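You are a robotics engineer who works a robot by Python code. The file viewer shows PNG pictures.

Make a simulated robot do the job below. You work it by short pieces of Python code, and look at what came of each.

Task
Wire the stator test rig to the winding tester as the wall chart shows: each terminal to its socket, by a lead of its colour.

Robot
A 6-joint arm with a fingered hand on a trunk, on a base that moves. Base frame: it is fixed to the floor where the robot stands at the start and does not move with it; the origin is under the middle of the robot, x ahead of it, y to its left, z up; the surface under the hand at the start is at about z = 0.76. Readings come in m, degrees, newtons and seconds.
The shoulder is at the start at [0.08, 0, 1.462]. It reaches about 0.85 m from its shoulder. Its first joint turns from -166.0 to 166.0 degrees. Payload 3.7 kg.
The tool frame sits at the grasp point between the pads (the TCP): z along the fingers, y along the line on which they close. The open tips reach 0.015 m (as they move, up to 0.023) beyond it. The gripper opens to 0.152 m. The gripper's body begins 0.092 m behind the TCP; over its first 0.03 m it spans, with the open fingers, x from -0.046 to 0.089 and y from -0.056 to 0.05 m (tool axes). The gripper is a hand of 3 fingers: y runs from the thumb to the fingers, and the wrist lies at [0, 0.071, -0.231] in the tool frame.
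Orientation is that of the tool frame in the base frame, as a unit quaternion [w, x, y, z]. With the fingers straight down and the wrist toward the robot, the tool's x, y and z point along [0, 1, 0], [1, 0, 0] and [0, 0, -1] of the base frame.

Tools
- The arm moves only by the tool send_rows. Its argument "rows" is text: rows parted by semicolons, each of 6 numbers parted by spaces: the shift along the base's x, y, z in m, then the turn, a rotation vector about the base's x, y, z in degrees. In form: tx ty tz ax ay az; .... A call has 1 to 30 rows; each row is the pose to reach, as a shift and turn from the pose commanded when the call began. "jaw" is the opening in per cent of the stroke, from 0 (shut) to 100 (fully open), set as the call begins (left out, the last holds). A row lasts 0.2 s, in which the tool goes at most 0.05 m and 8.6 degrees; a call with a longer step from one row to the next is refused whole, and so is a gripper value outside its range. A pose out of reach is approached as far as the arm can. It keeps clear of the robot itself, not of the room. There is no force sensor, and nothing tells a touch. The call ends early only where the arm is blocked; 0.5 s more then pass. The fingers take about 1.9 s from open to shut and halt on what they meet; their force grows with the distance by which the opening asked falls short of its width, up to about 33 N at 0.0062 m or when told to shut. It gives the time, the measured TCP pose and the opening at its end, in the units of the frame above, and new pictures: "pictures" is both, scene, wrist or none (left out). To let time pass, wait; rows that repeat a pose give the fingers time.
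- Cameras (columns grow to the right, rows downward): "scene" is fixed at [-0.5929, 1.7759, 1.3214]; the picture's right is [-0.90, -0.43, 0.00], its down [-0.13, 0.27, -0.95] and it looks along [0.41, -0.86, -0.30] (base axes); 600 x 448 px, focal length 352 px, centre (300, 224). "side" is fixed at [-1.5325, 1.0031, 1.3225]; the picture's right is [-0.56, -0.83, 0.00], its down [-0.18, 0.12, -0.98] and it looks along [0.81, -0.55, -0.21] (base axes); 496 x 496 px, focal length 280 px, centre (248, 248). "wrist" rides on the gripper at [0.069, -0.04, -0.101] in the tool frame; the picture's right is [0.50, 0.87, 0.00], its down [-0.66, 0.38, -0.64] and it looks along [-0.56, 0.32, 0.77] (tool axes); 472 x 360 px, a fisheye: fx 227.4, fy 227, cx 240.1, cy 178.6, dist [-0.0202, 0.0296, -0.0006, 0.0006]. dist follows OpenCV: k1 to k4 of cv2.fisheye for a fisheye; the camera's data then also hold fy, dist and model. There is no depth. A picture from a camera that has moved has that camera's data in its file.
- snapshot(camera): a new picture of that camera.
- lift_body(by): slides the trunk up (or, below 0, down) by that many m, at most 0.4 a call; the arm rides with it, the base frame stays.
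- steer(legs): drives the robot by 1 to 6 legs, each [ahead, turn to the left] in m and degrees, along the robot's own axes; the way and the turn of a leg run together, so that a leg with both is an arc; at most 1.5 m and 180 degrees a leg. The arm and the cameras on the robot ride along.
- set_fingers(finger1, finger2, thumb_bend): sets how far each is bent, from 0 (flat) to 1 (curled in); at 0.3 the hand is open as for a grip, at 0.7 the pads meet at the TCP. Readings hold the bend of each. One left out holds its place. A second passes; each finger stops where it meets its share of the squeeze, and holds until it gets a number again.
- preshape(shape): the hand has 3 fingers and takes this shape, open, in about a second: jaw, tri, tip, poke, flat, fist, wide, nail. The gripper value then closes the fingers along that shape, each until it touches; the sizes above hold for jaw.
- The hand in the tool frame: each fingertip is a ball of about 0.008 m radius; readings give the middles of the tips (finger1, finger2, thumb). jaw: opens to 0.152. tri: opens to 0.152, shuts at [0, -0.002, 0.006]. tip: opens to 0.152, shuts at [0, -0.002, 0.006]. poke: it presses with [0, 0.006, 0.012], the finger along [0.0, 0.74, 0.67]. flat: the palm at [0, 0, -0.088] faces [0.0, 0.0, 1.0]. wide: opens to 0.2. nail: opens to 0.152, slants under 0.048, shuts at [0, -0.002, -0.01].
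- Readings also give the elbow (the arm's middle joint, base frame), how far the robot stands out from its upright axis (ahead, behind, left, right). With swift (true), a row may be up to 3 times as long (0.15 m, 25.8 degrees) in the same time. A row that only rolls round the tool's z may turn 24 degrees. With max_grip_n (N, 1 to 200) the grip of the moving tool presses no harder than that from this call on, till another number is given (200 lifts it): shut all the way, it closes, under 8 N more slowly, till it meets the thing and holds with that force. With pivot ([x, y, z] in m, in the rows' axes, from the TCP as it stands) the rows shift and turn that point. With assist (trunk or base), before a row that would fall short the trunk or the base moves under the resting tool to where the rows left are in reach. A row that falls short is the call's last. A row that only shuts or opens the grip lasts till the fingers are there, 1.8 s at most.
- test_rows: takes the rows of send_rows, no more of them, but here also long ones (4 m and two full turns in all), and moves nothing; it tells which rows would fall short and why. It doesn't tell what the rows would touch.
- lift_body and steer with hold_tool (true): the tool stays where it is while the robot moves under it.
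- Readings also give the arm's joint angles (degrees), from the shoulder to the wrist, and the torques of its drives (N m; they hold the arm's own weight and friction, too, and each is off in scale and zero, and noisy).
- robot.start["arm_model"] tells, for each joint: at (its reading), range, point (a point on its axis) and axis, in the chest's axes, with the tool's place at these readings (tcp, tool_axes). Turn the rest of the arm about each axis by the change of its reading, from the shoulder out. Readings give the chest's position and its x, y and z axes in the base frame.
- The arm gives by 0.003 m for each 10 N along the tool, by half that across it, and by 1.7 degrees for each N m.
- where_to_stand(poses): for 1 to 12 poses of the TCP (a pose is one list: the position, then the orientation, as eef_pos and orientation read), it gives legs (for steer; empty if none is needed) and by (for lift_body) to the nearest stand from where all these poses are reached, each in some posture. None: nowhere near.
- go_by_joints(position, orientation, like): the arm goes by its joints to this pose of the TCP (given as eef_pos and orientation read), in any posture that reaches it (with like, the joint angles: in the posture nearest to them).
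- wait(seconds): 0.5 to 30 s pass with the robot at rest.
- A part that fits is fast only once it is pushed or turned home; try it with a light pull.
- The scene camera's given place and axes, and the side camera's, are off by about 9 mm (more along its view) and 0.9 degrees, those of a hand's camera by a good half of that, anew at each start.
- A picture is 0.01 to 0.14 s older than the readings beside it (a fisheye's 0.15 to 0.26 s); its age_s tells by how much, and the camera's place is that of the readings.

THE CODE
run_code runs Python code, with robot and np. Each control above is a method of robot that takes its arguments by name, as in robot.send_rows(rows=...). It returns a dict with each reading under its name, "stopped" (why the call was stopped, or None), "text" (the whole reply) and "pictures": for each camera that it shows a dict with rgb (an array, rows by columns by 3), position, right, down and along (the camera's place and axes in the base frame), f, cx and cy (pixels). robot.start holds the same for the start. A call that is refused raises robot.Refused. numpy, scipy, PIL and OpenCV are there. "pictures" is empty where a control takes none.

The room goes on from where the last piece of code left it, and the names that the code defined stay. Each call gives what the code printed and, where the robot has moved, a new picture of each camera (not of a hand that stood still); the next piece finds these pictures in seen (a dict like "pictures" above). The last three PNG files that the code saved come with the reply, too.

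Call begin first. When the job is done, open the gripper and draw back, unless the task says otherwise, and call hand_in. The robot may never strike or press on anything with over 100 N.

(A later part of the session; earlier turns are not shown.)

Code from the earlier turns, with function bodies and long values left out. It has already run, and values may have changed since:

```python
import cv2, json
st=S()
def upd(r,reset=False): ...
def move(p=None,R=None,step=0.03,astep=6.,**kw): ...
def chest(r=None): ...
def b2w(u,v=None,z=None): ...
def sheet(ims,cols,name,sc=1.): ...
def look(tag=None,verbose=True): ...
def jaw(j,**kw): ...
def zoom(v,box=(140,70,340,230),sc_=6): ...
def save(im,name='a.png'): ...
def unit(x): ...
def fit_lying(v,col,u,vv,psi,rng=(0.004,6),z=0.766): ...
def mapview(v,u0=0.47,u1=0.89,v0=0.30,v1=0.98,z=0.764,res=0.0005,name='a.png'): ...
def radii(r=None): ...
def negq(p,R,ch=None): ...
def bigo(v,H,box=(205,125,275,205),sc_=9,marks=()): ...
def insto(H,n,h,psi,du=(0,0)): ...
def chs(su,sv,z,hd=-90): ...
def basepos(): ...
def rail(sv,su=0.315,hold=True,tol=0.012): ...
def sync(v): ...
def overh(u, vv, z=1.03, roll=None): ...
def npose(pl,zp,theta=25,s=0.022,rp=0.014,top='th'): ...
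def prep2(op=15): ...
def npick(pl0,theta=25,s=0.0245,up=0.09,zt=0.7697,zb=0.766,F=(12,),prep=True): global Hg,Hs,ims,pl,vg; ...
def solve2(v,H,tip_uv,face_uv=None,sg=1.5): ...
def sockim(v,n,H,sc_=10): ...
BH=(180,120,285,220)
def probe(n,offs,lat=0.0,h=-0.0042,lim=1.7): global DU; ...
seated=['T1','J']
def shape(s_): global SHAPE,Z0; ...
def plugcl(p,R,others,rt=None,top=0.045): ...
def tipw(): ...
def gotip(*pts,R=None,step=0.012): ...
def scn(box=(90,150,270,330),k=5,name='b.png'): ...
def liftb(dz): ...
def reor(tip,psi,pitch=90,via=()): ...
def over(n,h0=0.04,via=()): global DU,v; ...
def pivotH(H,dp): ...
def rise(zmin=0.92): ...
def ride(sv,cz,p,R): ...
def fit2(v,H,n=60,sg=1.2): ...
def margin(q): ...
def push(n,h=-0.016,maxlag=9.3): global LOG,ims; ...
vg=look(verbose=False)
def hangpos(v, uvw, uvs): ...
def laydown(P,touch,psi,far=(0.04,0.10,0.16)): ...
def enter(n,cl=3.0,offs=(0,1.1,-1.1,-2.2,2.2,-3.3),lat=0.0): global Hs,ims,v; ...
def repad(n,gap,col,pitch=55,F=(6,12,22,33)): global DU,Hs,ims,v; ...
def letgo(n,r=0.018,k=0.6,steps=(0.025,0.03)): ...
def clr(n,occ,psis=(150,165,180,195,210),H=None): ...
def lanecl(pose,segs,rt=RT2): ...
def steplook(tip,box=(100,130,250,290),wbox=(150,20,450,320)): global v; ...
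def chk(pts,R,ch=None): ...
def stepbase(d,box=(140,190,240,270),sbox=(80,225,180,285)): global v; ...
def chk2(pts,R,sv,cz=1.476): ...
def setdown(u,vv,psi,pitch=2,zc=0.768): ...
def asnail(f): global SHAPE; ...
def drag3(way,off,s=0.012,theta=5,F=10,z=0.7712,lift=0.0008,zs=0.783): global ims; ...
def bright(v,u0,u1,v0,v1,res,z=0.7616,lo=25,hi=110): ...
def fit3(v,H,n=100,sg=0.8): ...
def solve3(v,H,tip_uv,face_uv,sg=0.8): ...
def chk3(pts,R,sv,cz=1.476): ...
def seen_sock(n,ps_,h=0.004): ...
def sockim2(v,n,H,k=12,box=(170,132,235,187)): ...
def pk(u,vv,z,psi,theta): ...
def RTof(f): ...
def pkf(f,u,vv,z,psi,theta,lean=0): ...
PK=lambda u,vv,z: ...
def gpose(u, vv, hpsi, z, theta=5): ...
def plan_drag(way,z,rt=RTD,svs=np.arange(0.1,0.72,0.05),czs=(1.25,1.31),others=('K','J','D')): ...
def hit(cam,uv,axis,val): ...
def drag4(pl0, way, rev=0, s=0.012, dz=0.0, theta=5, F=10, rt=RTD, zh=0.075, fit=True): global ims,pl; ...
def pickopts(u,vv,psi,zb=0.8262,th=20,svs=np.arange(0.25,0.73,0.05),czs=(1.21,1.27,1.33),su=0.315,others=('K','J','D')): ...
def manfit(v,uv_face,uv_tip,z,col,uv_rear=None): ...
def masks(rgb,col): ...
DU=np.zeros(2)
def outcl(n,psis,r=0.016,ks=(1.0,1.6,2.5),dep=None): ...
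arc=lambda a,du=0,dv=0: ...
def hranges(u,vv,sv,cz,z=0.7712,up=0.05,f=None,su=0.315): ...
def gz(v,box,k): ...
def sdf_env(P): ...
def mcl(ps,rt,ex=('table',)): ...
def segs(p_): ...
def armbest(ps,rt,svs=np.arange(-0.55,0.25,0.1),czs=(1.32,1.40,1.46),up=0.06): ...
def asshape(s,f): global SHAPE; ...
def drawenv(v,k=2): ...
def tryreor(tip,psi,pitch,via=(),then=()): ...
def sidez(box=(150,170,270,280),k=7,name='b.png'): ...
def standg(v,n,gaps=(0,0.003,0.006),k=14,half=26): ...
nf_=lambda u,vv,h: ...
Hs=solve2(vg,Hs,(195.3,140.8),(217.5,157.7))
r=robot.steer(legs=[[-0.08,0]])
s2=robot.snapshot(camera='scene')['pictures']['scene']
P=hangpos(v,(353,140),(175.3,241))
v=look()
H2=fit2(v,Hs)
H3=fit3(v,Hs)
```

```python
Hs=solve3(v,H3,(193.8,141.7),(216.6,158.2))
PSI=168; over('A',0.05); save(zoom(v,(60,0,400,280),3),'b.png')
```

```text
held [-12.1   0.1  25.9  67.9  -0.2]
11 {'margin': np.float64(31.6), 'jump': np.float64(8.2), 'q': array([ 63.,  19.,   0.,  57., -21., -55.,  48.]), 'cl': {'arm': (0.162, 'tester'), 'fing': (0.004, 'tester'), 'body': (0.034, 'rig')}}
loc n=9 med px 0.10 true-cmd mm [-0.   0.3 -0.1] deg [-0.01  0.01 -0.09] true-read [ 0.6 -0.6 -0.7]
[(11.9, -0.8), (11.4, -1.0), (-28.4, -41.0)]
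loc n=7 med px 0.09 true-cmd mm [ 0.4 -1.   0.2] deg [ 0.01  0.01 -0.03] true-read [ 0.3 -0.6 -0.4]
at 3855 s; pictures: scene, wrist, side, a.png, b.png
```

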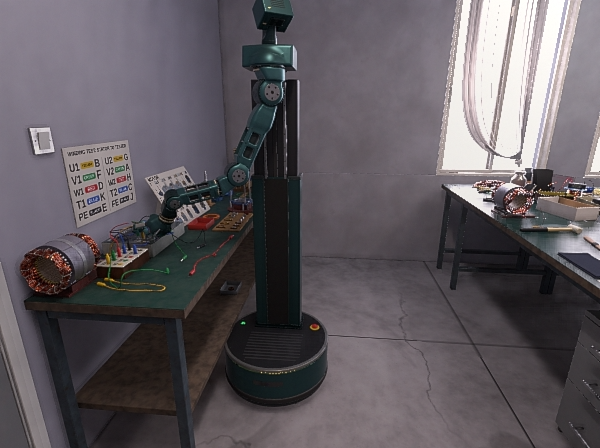

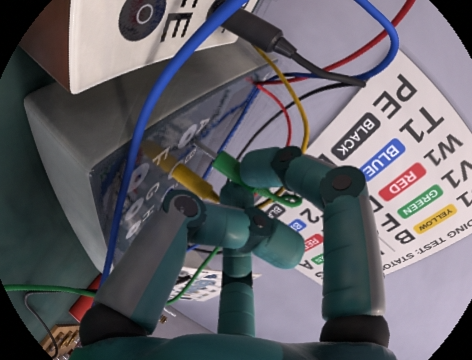

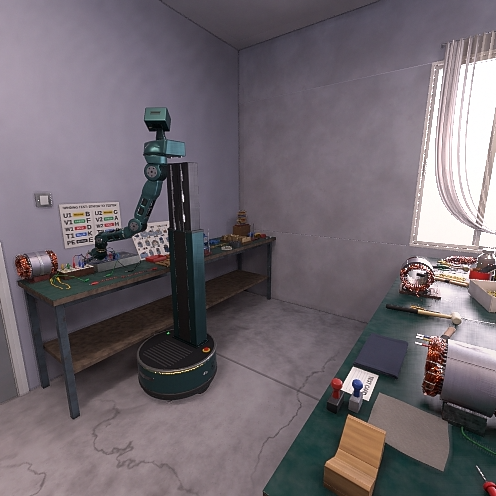

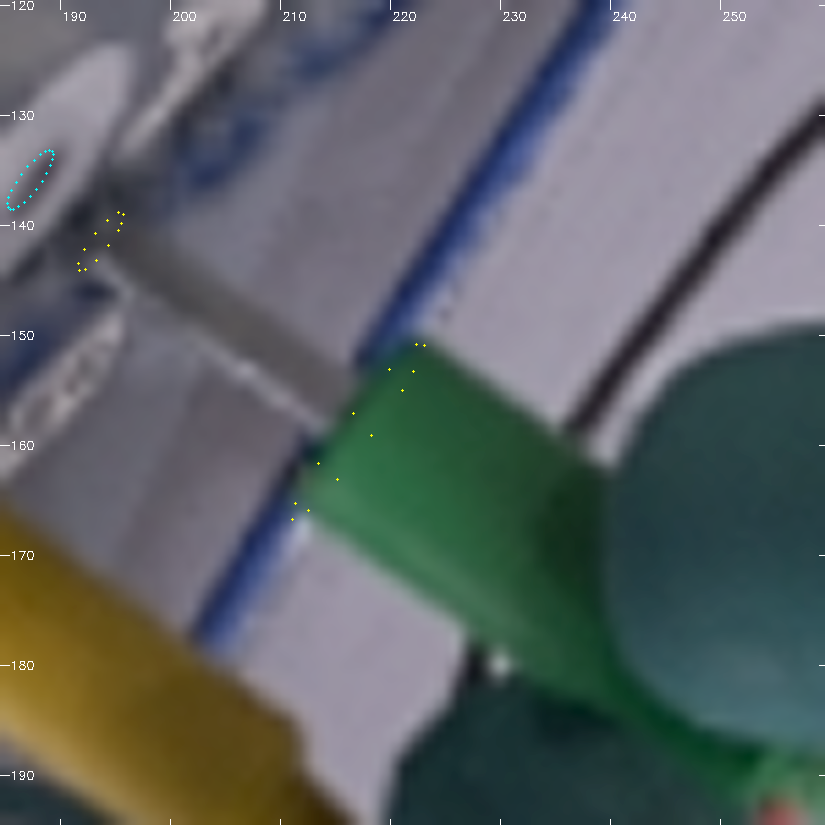

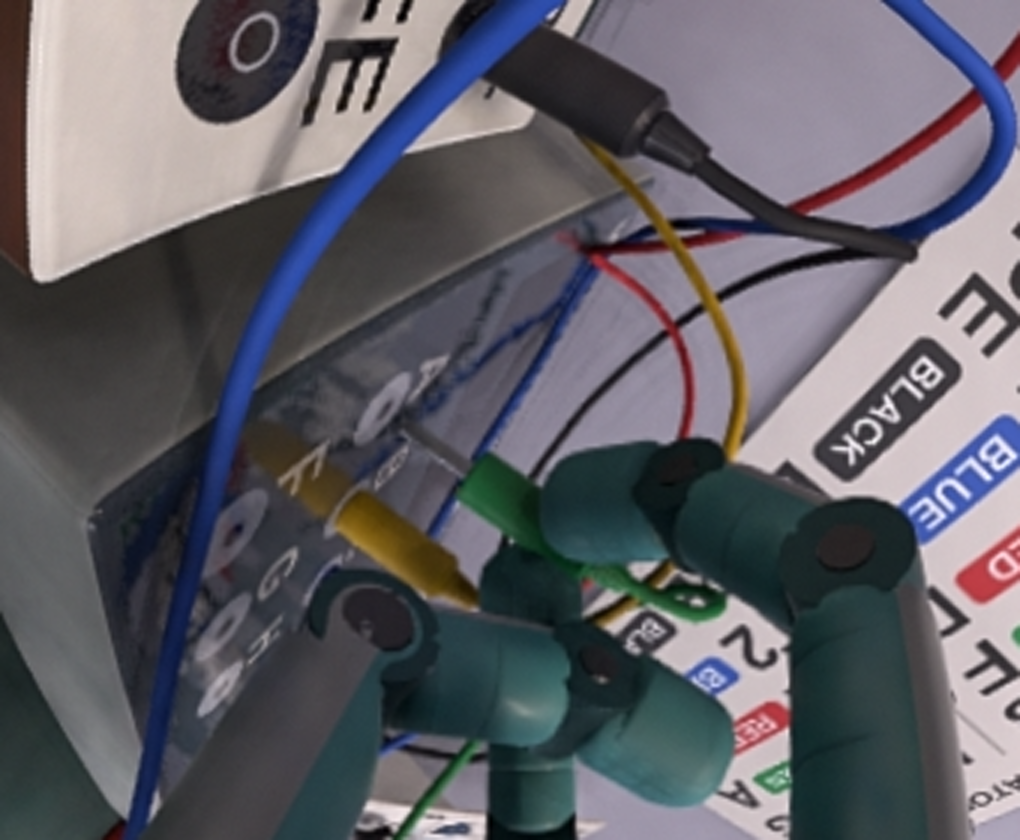

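```python
for dp in (0,9,18):
    H_=pivotH(Hs,dp) if dp else Hs; print(dp,{k:float(x) for k,x in plugcl(*insto(H_,'A',-0.02,PSI),seated).items() if x<35})
v=probe('A',(1.1,2.2,0,-1.1,3.3)); print(DU,radii()[:2]); save(sockim(v,'A',Hs,11),'a.png')
```

```text
0 {'PE': 21.3, 'B': 8.4, 'C': 33.4, 'T2': 34.0}
9 {'PE': 21.9, 'B': 7.5, 'C': 30.3}
18 {'PE': 23.3, 'B': 4.3, 'C': 26.9}
off 1.1 [-1.4  1.4  0.8] 1 10.46
[ 0.0007745  -0.00078113] [(11.9, -0.8), (11.4, -1.0)]
at 3858 s; pictures: scene, wrist, side, a.png
```

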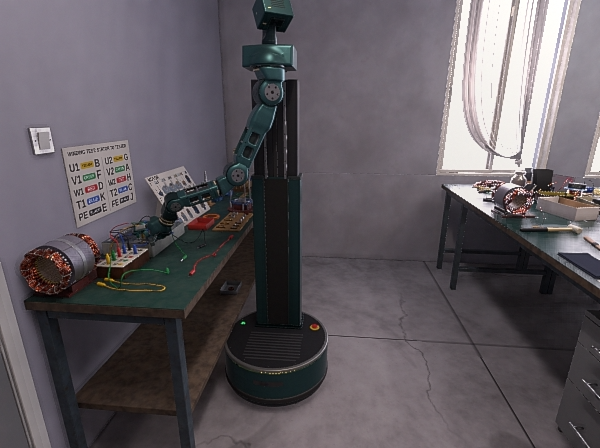

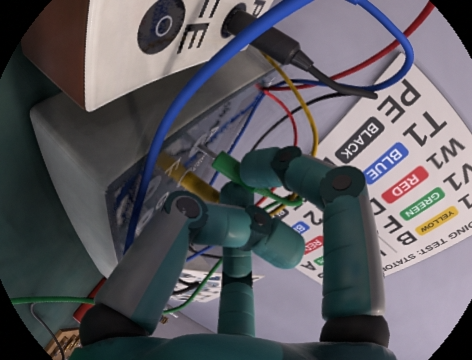

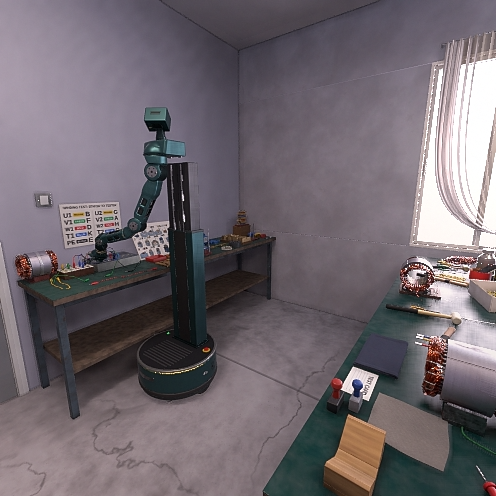

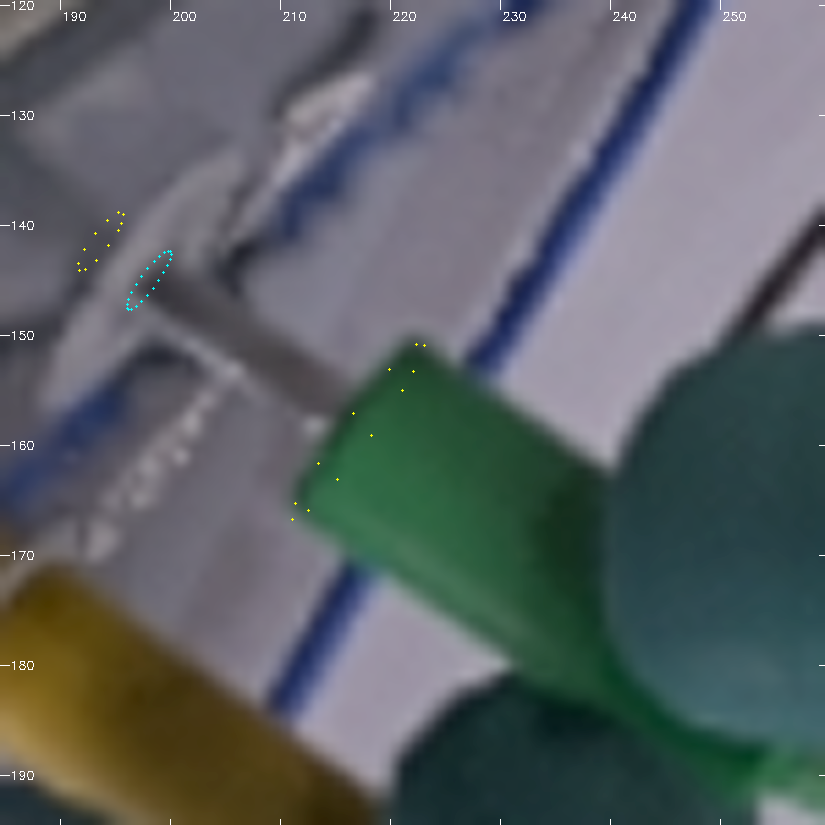

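```python
enter('A',cl=3,offs=()); a=sheet
import shutil; shutil.copy('a.png','b.png'); r_=radii(); assert r_[0][0]+r_[1][0]>20
push('A',h=-0.015,maxlag=8.5); v=look(); save(standg(v,'A'),'c.png')
```

```text
absorbed [-12.2   0.   25.6  69.2   0.7]
-0.008 [0.6 0.5 1.5] 3 [8.94, -0.91, 4.04] [(11.9, -0.8), (11.4, -1.0), (-28.4, -41.0)]
-0.012 [ 0.3 -0.8  0.7] 4 [10.85, -0.55, 4.2] [(11.9, -0.8), (11.4, -1.0), (-28.4, -41.0)]
[-10.6  -0.   29.2  51.2   0.6] {'tester': 4}
-0.0150 lag [ 0.2 -0.   2.9] depth -12.1 nf 4 tq 9.7 [(11.9, -0.8), (11.4, -1.0)]
-0.0170 lag [0.4 0.1 4.1] depth -12.9 nf 5 tq 9.0 [(11.9, -0.8), (11.4, -1.0)]
-0.0190 lag [0.2 0.3 4.5] depth -14.5 nf 4 tq 8.3 [(11.9, -0.8), (11.4, -1.0)]
-0.0210 lag [0.4 0.4 5.7] depth -15.3 nf 4 tq 7.8 [(11.1, -2.2), (11.4, -1.0)]
-0.0230 lag [0.4 0.5 6.3] depth -16.7 nf 4 tq 6.2 [(11.1, -2.2), (12.6, -0.8)]
-0.0250 lag [0.1 0.8 5.4] depth -19.6 nf 3 tq 8.3 [(11.1, -2.2), (12.6, -0.8)]
-0.0265 lag [0.1 0.7 5.5] depth -21.0 nf 3 tq 8.8 [(11.1, -2.2), (12.6, -0.8)]
-0.0280 lag [0.2 0.7 6.3] depth -21.7 nf 3 tq 7.6 [(11.1, -2.2), (12.6, -0.8)]
click, bottomed
loc n=3 med px 0.15 true-cmd mm [0.2 0.7 6.3] deg [ 0.09 -0.7  -0.04] true-read [ 0.8 -1.1 -0.5]
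at 3875 s; pictures: scene, wrist, side, b.png, a.png, c.png
```

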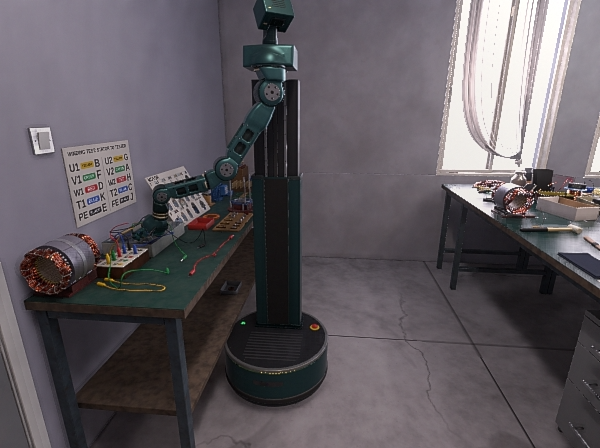

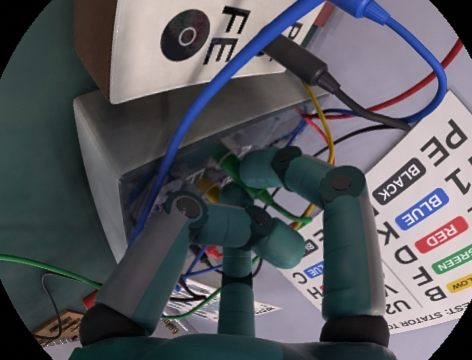

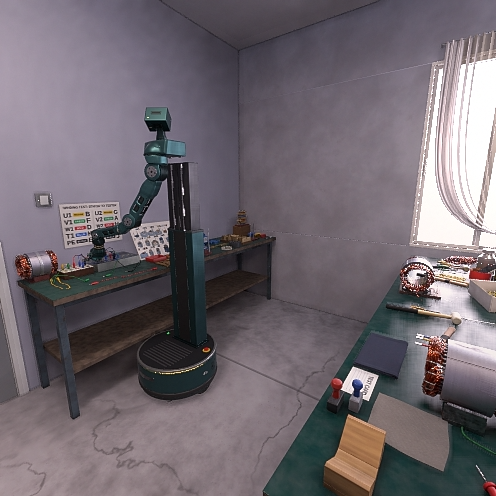

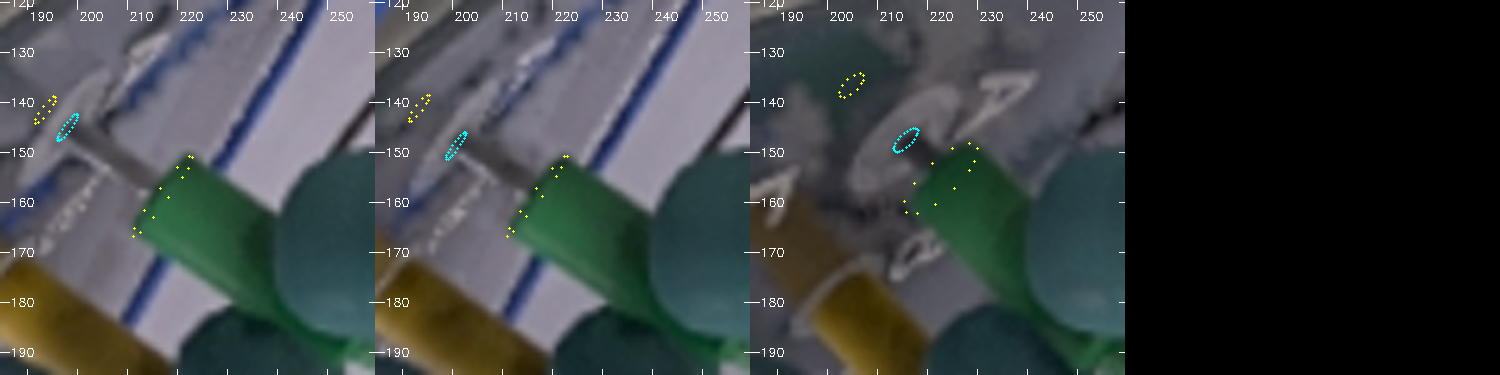

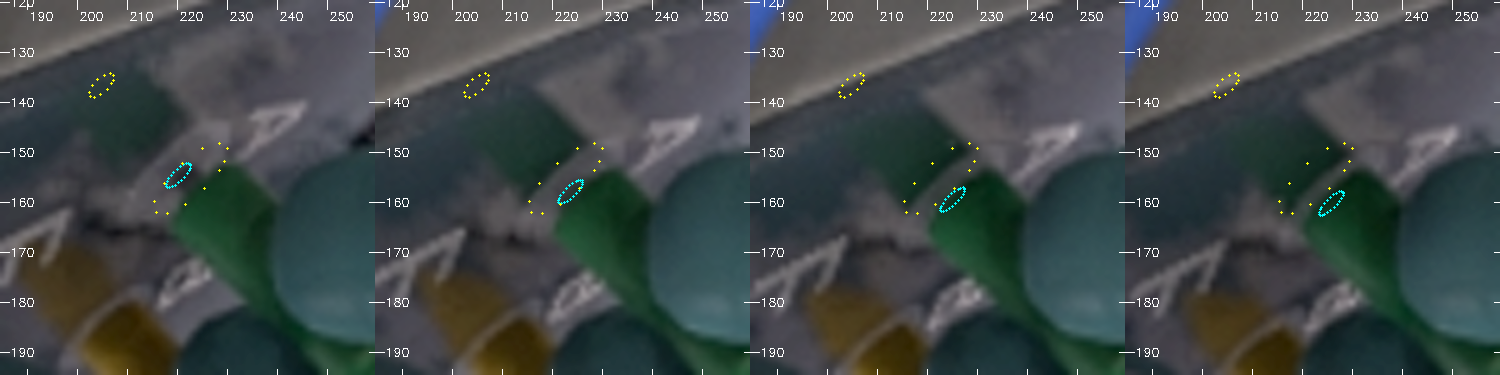

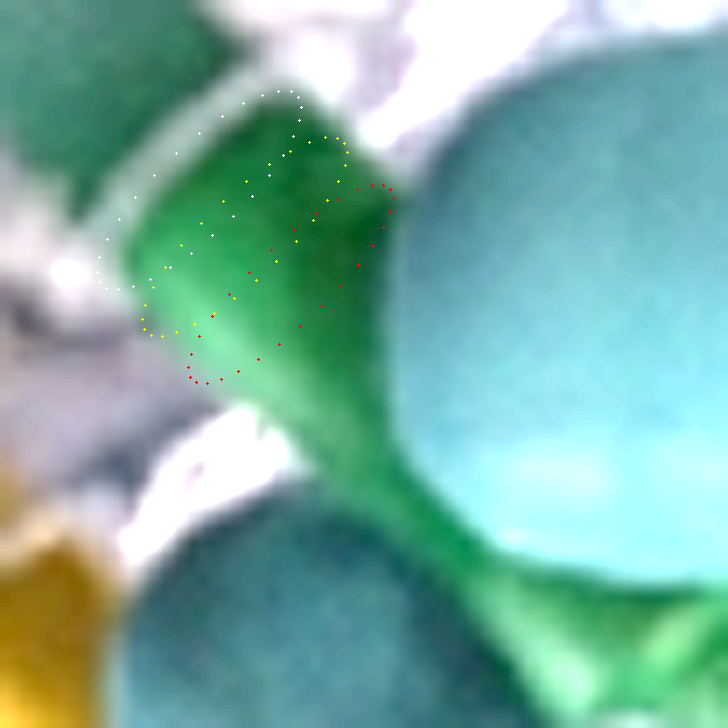

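```python
letgo('A',r=0.017,k=1.2,steps=(0.02,0.025)); v=look(); a=standg(v,'A',k=10)
move(st.p+unit(-st.R[:,2]*[1,1,1.5])*0.04,step=0.008); v=look(); sheet([a,cv2.resize(zoom(v,(0,0,360,360),2),(520,520))],2,'a.png'); scn(name='c.png')
```

```text
loc n=9 med px 0.06 true-cmd mm [-0.7  0.1  0.2] deg [-0.01 -0.23 -0.11] true-read [ 0.2 -1.1 -0.6]
loc n=10 med px 0.06 true-cmd mm [0.  0.5 0.2] deg [-0.04 -0.17 -0.12] true-read [ 0.2 -1.   0.3]
at 3886 s; pictures: scene, wrist, side, b.png, a.png, c.png
```

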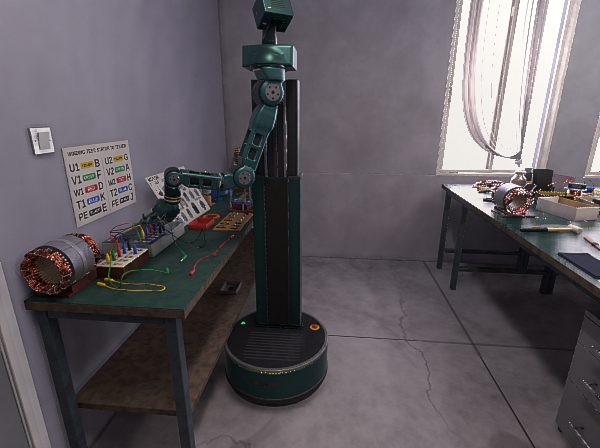

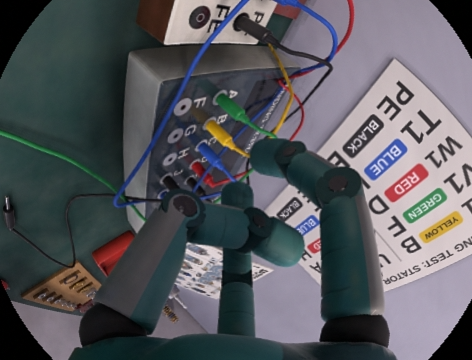

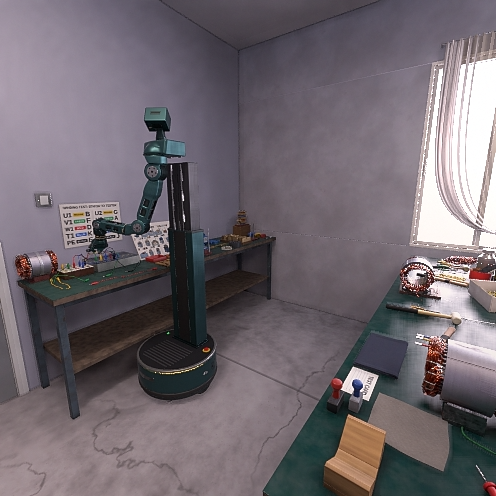

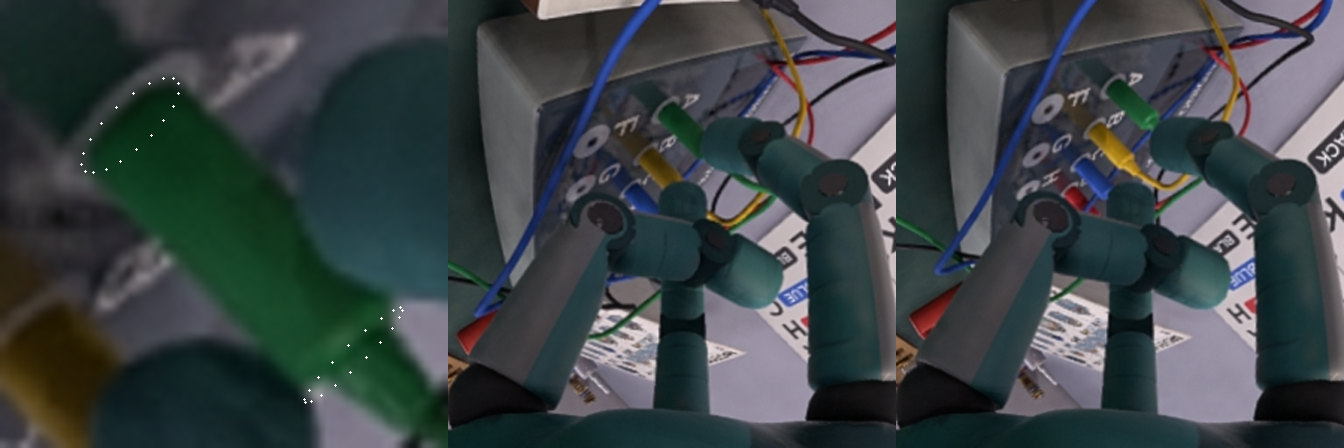

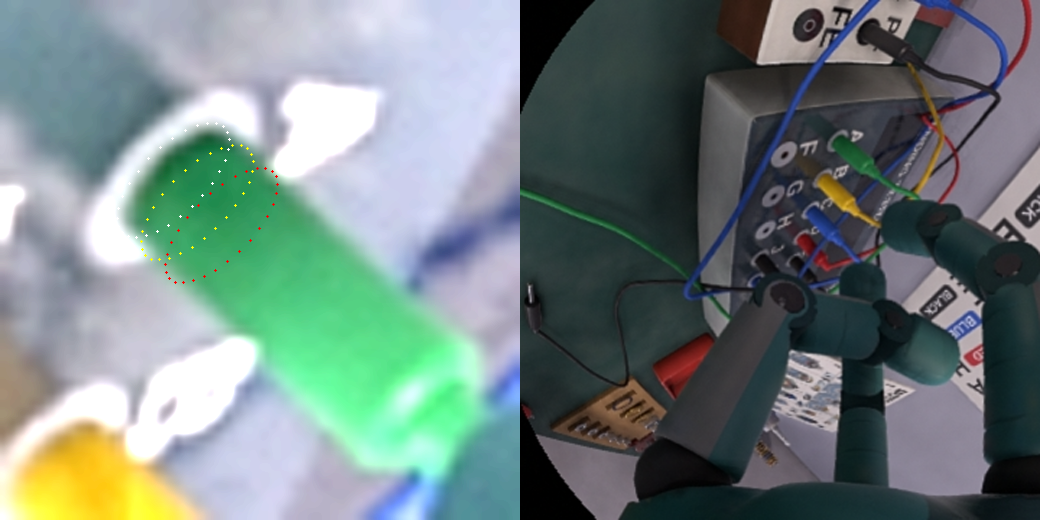

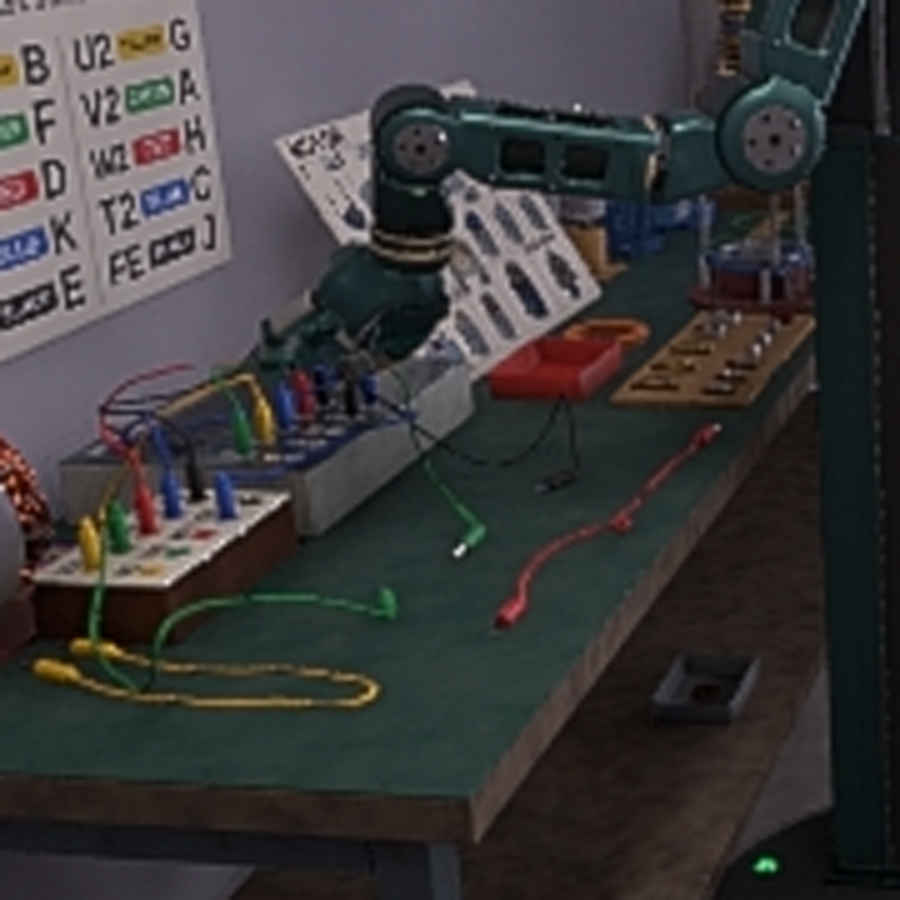

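```python
move(st.p+b2w(-0.015,0.035,0.02)-b2w(0,0,0),step=0.008); v=look(verbose=False); a=zoom(v,(0,0,472,360),2)
move(st.p+b2w(-0.01,0.0,0.04)-b2w(0,0,0),step=0.008); rise(0.97); save(a,'c.png')
shape('jaw'); jaw(100); vo=overh(0.74,0.55,1.10,0)
save(zoom(vo,(100,20,400,300),3),'b.png'); mapview(vo,0.50,0.80,0.35,0.78,res=0.0004)
```

```text
loc n=11 med px 0.02 true-cmd mm [-0.5  0.3  0.6] deg [ 0.07 -0.06 -0.02] true-read [-0.1 -0.3 -0.3]
at 3897 s; pictures: scene, wrist, side, c.png, b.png, a.png
```

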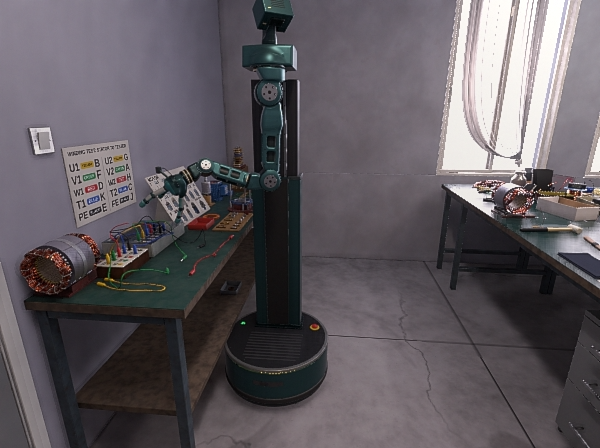

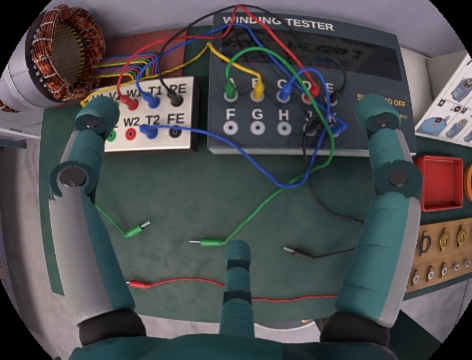

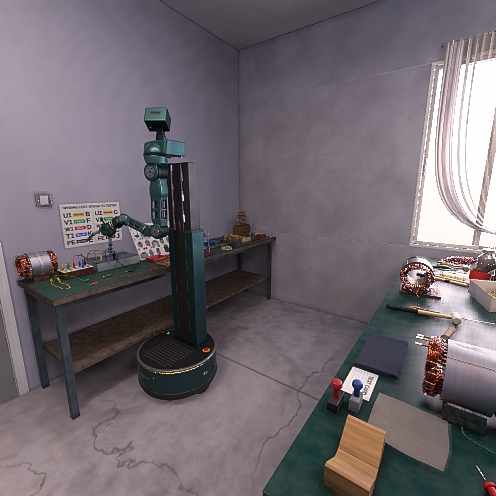

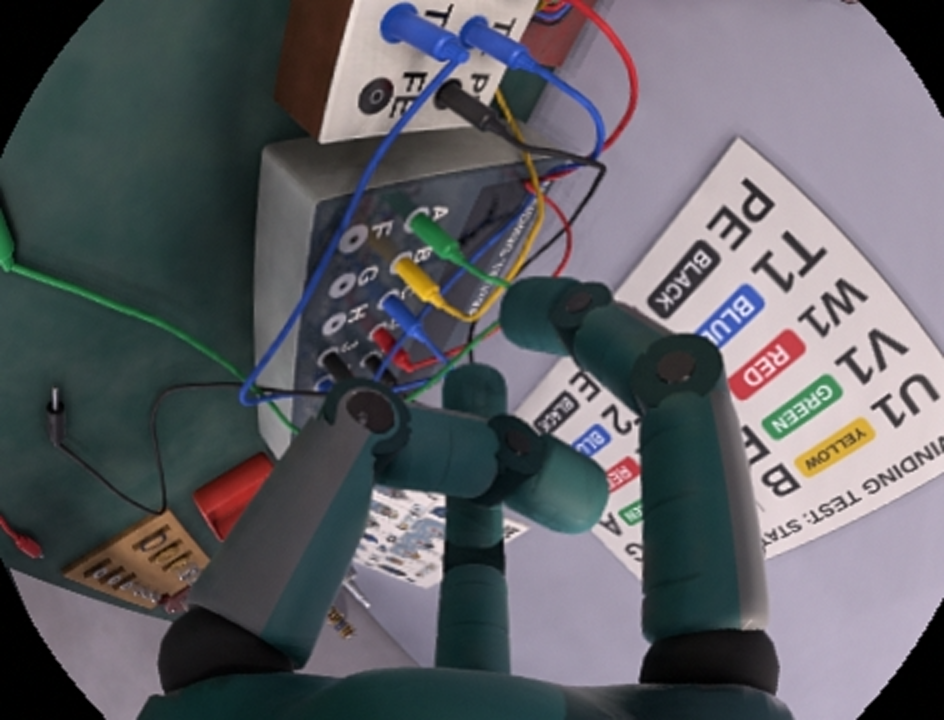

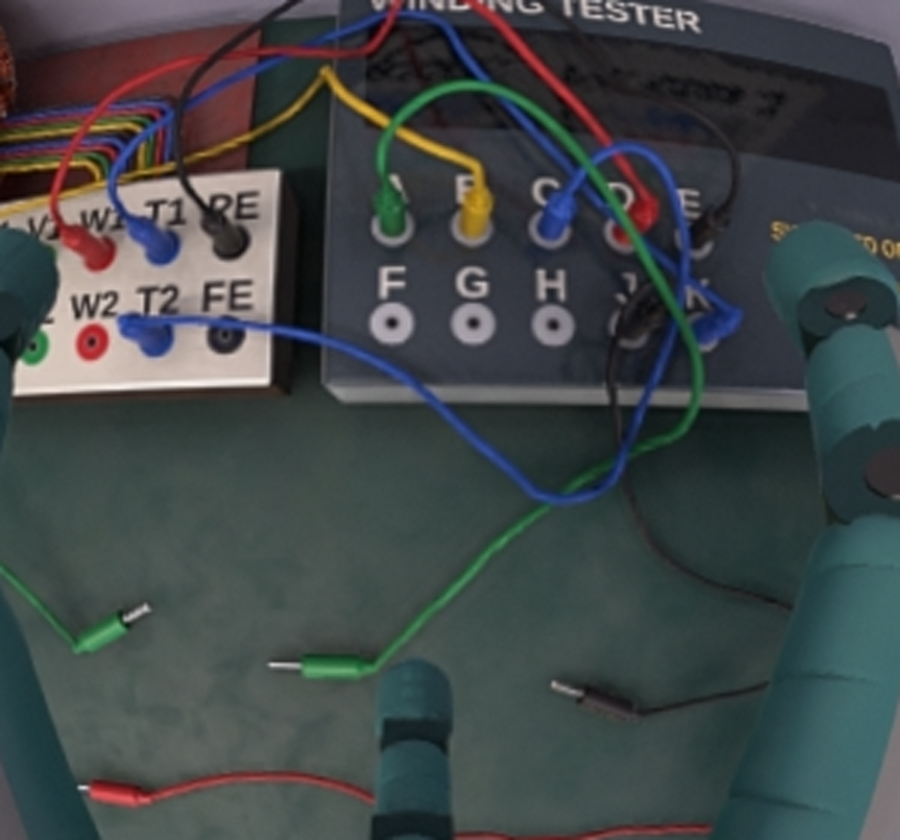

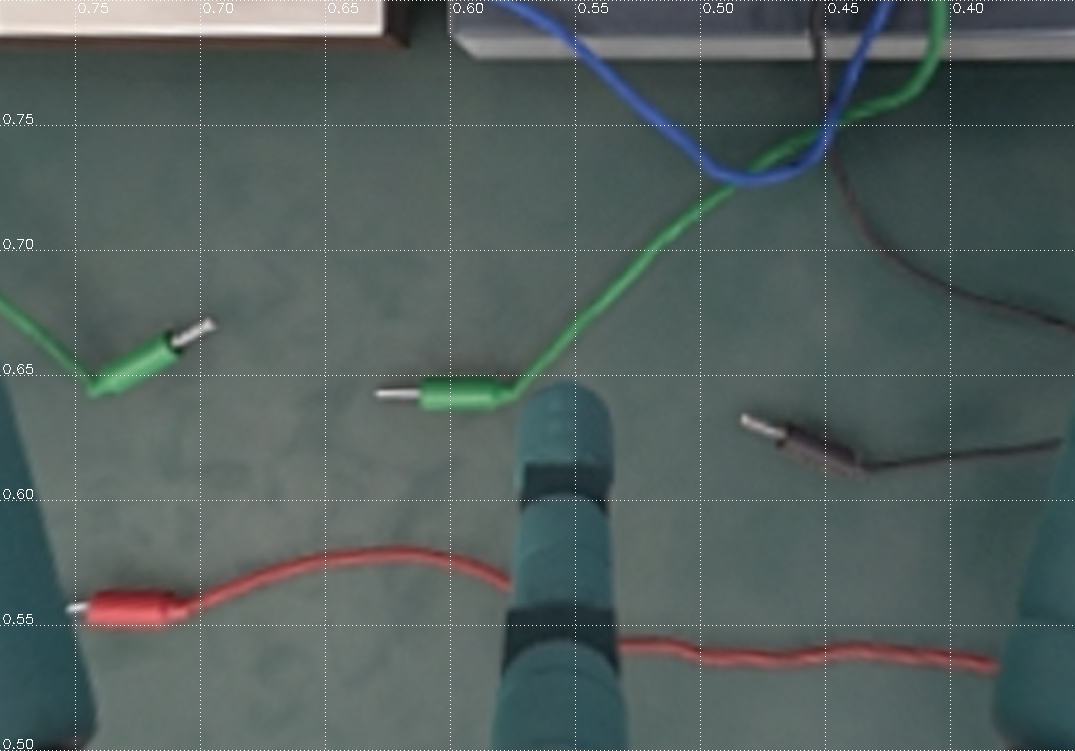

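```python
pl=fit_lying(vo,'green',0.642,0.611,90,rng=(0.004,8)); print(pl['b'],pl['psi'],pl['score'])
prep2(); ride(0.42,1.35,*npose(pl,0.89,21,0.021)); npick(pl,theta=21,s=0.022,up=0.10,zt=0.7697); print(Hs['x'].round(1))
```

```text
[0.64321304 0.61107541 0.766     ] 90.9680288333318 49.396697998046875
{'margin': np.float64(20.5), 'jump': np.float64(3.8), 'q': array([ 85.,   7.,   0.,  77.,  61., -83.,  87.]), 'cl': {'arm': (0.135, 'tester'), 'fing': (0.002, 'table'), 'body': (0.065, 'tester')}}
plug [0.6443 0.611  0.766 ] 87.7 30 nf 0
offset [0.8 1.  0.1] plug [0.6453 0.6116 0.766 ] 86.9 30
lag 1.4 torque -1.1
 close 8 [(14.5, -8.0), (14.1, -8.2)]
on table [-3.9  0.5 22.  69.   1.7] 28
[(11.2, -1.2), (11.8, -0.6), (-28.9, -41.6)]
held [-13.5   0.   27.3  62.2  -2.5] 20 [(11.2, -1.2), (11.8, -0.6)]
[-13.5   0.   27.3  62.2  -2.5]
at 3929 s; pictures: scene, wrist, side, b.png, a.png
```

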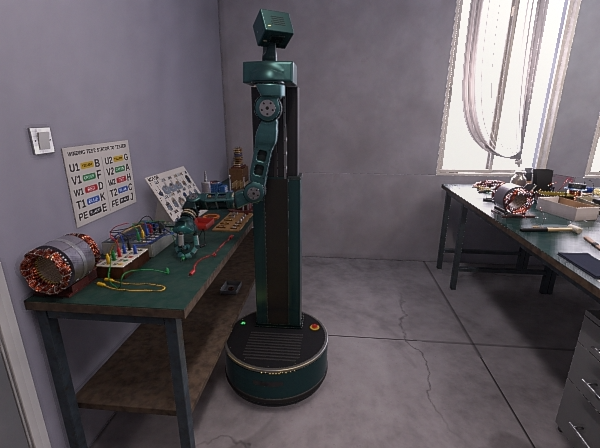

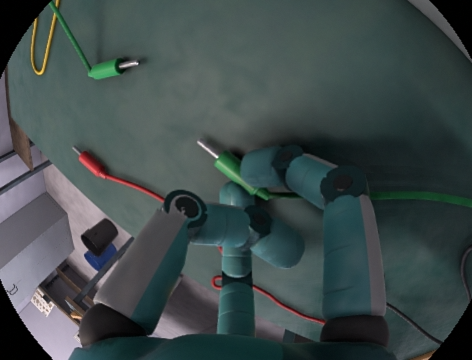

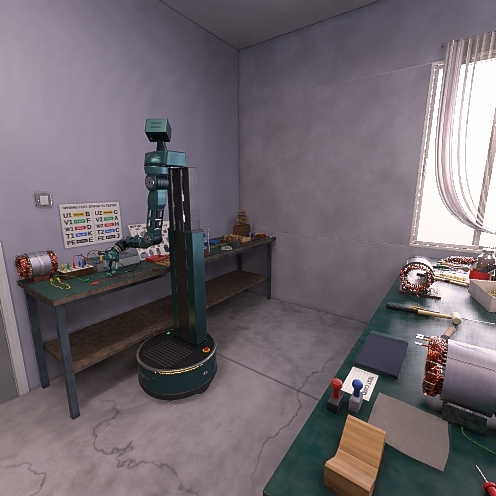

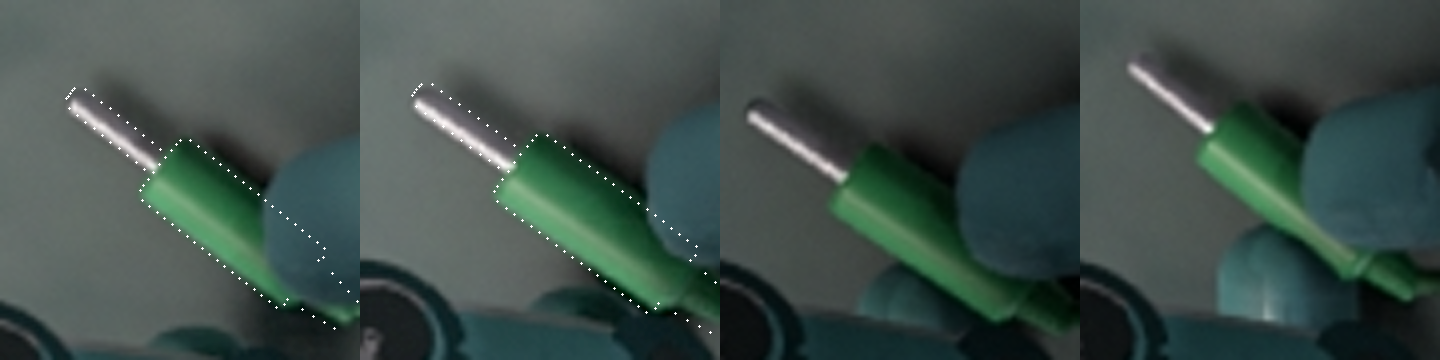

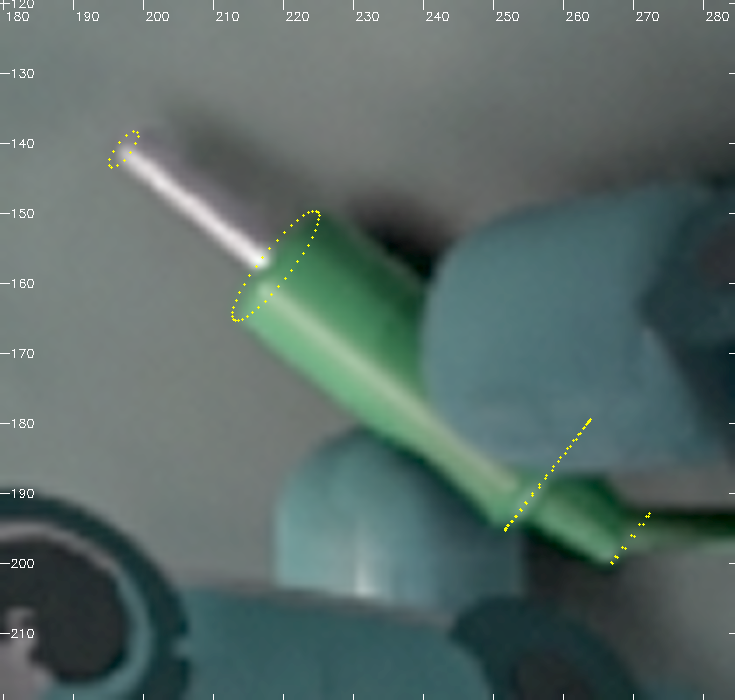

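```python
Hs=solve2(vg,Hs,(197.4,140.5),(219.3,157.3))
gotip((0.635,0.62,0.80),(0.62,0.57,0.83),step=0.008); liftb(1.477-chest()[0][2])
print(tryreor((0.70,0.52,1.08),60,0)); reor((0.70,0.52,1.08),60,0); v=look(); save(zoom(v,(100,0,472,260),3),'a.png'); scn((90,120,270,300))
```

```text
held [-13.6   0.1  27.4  62.1  -2.3]
[0.62 0.57 0.83] [ 96.   0.   0. 102.  62. -99. 100.] [(11.2, -1.2), (11.8, -0.6)]
chest 1.476 [0.62  0.571 0.955] [(11.2, -1.2), (11.8, -0.6)]
{'margin': np.float64(17.4), 'jump': np.float64(3.0), 'q': array([104.,   1.,   0., 124.,  61., -87., 125.]), 'cl': {'arm': (0.324, 'mchart'), 'fing': (0.2, 'tester'), 'body': (0.246, 'mchart')}}
[0.7  0.52 1.08] [104.   1.   0. 124.  61. -87. 125.] [(11.2, -1.2), (11.8, -0.6)]
loc n=15 med px 0.03 true-cmd mm [-0.2 -1.9  2.4] deg [ 0.03  0.03 -0.14] true-read [-0.4  0.8 -0.4]
at 3938 s; pictures: scene, wrist, side, a.png, b.png
```

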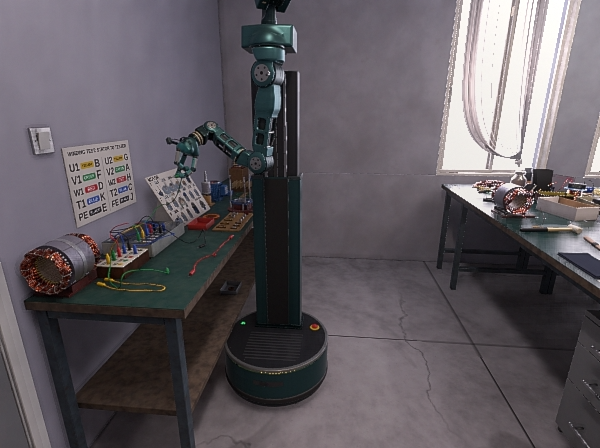

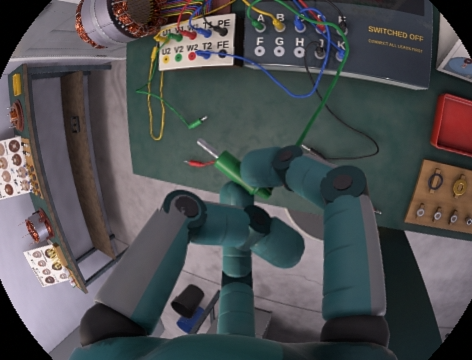

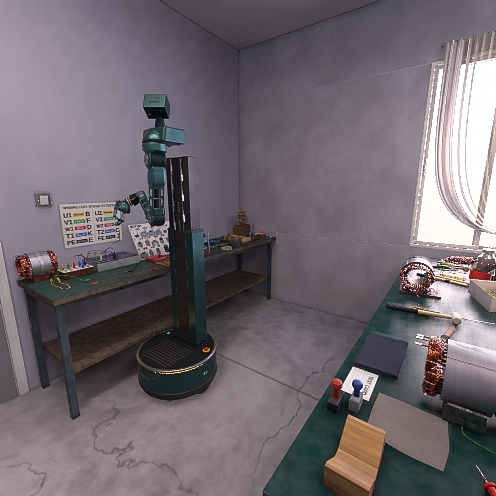

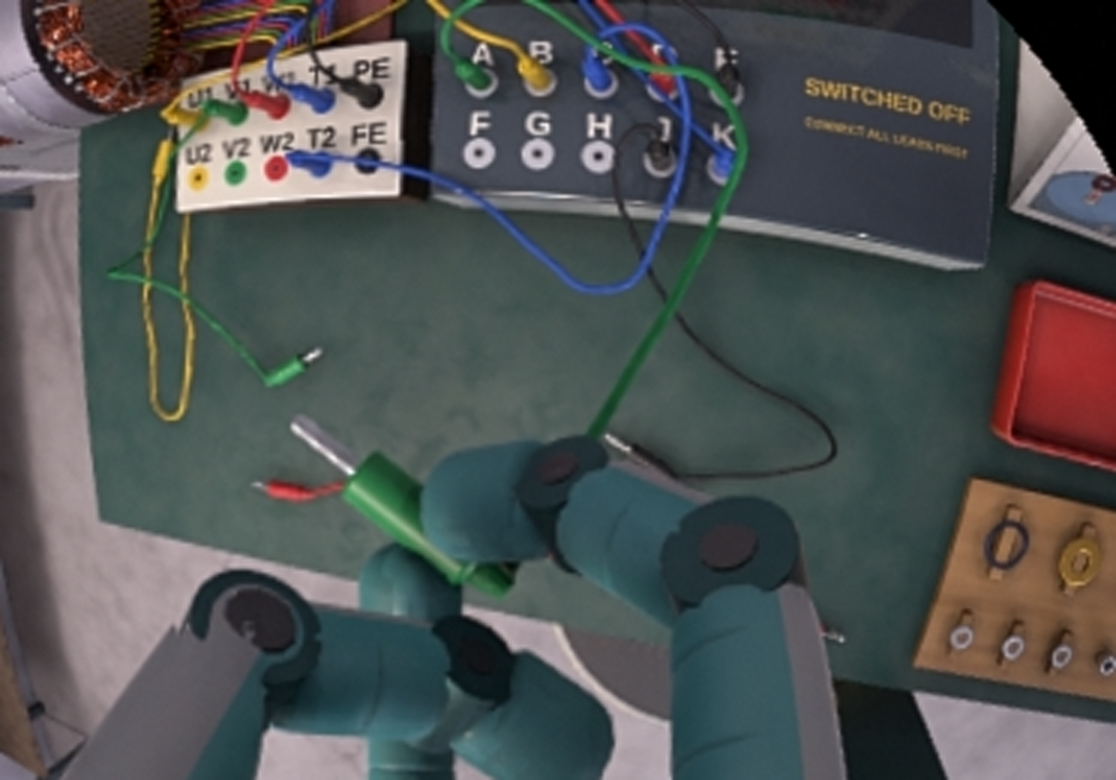

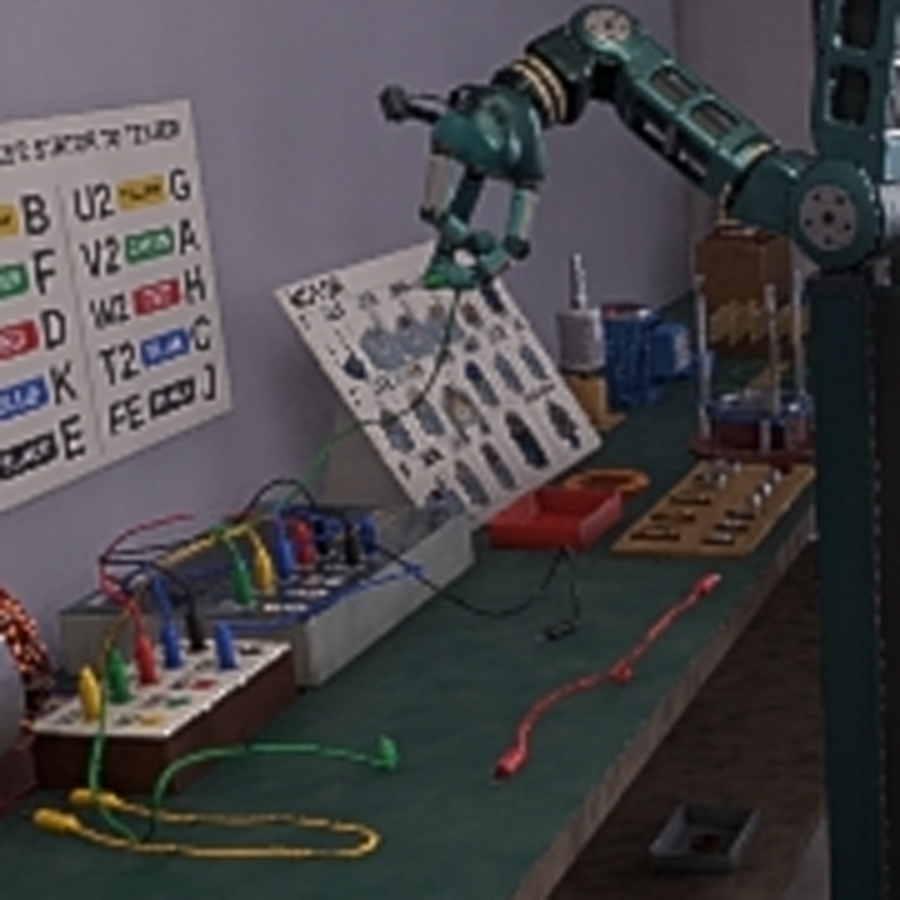

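```python
reor((0.78,0.57,1.14),45,0); rail(0.60)
print(tryreor((0.87,0.59,1.17),-40,0,via=[(0.82,0.58,1.13)],then=[(0.935,0.62,1.21),(0.945,0.66,1.11),(0.935,0.68,1.04)]))
reor((0.87,0.59,1.17),-40,0,via=[(0.82,0.58,1.13)]); v=look(verbose=False); a=zoom(v,(0,0,472,360),2)
gotip((0.935,0.62,1.21),step=0.007); v=look(verbose=False); sheet([a,zoom(v,(0,0,472,360),2)],2,'a.png'); scn((70,100,250,280))
```

```text
[0.78 0.57 1.14] [ 87.  12.   0. 125.  35. -77. 150.] [(11.2, -1.2), (11.8, -0.6)]
base {'u': 0.313, 'v': 0.52, 'hd': 90.5, 'su': 0.312, 'sv': 0.6, 'z': 1.476}
{'margin': np.float64(13.4), 'jump': np.float64(5.2), 'q': array([  65.,   46.,    0.,   41.,  -68.,  -70., -100.]), 'cl': {'arm': (0.149, 'wall'), 'fing': (0.064, 'wall'), 'body': (0.071, 'wall')}}
[0.87 0.59 1.17] [  72.   32.    0.   97.  -56.  -85. -142.] [(11.2, -1.2), (11.8, -0.6)]
[0.935 0.62  1.21 ] [  71.   47.    0.   78.  -57.  -83. -137.] [(11.2, -1.2), (11.8, -0.6)]
at 3961 s; pictures: scene, wrist, side, a.png, b.png
```

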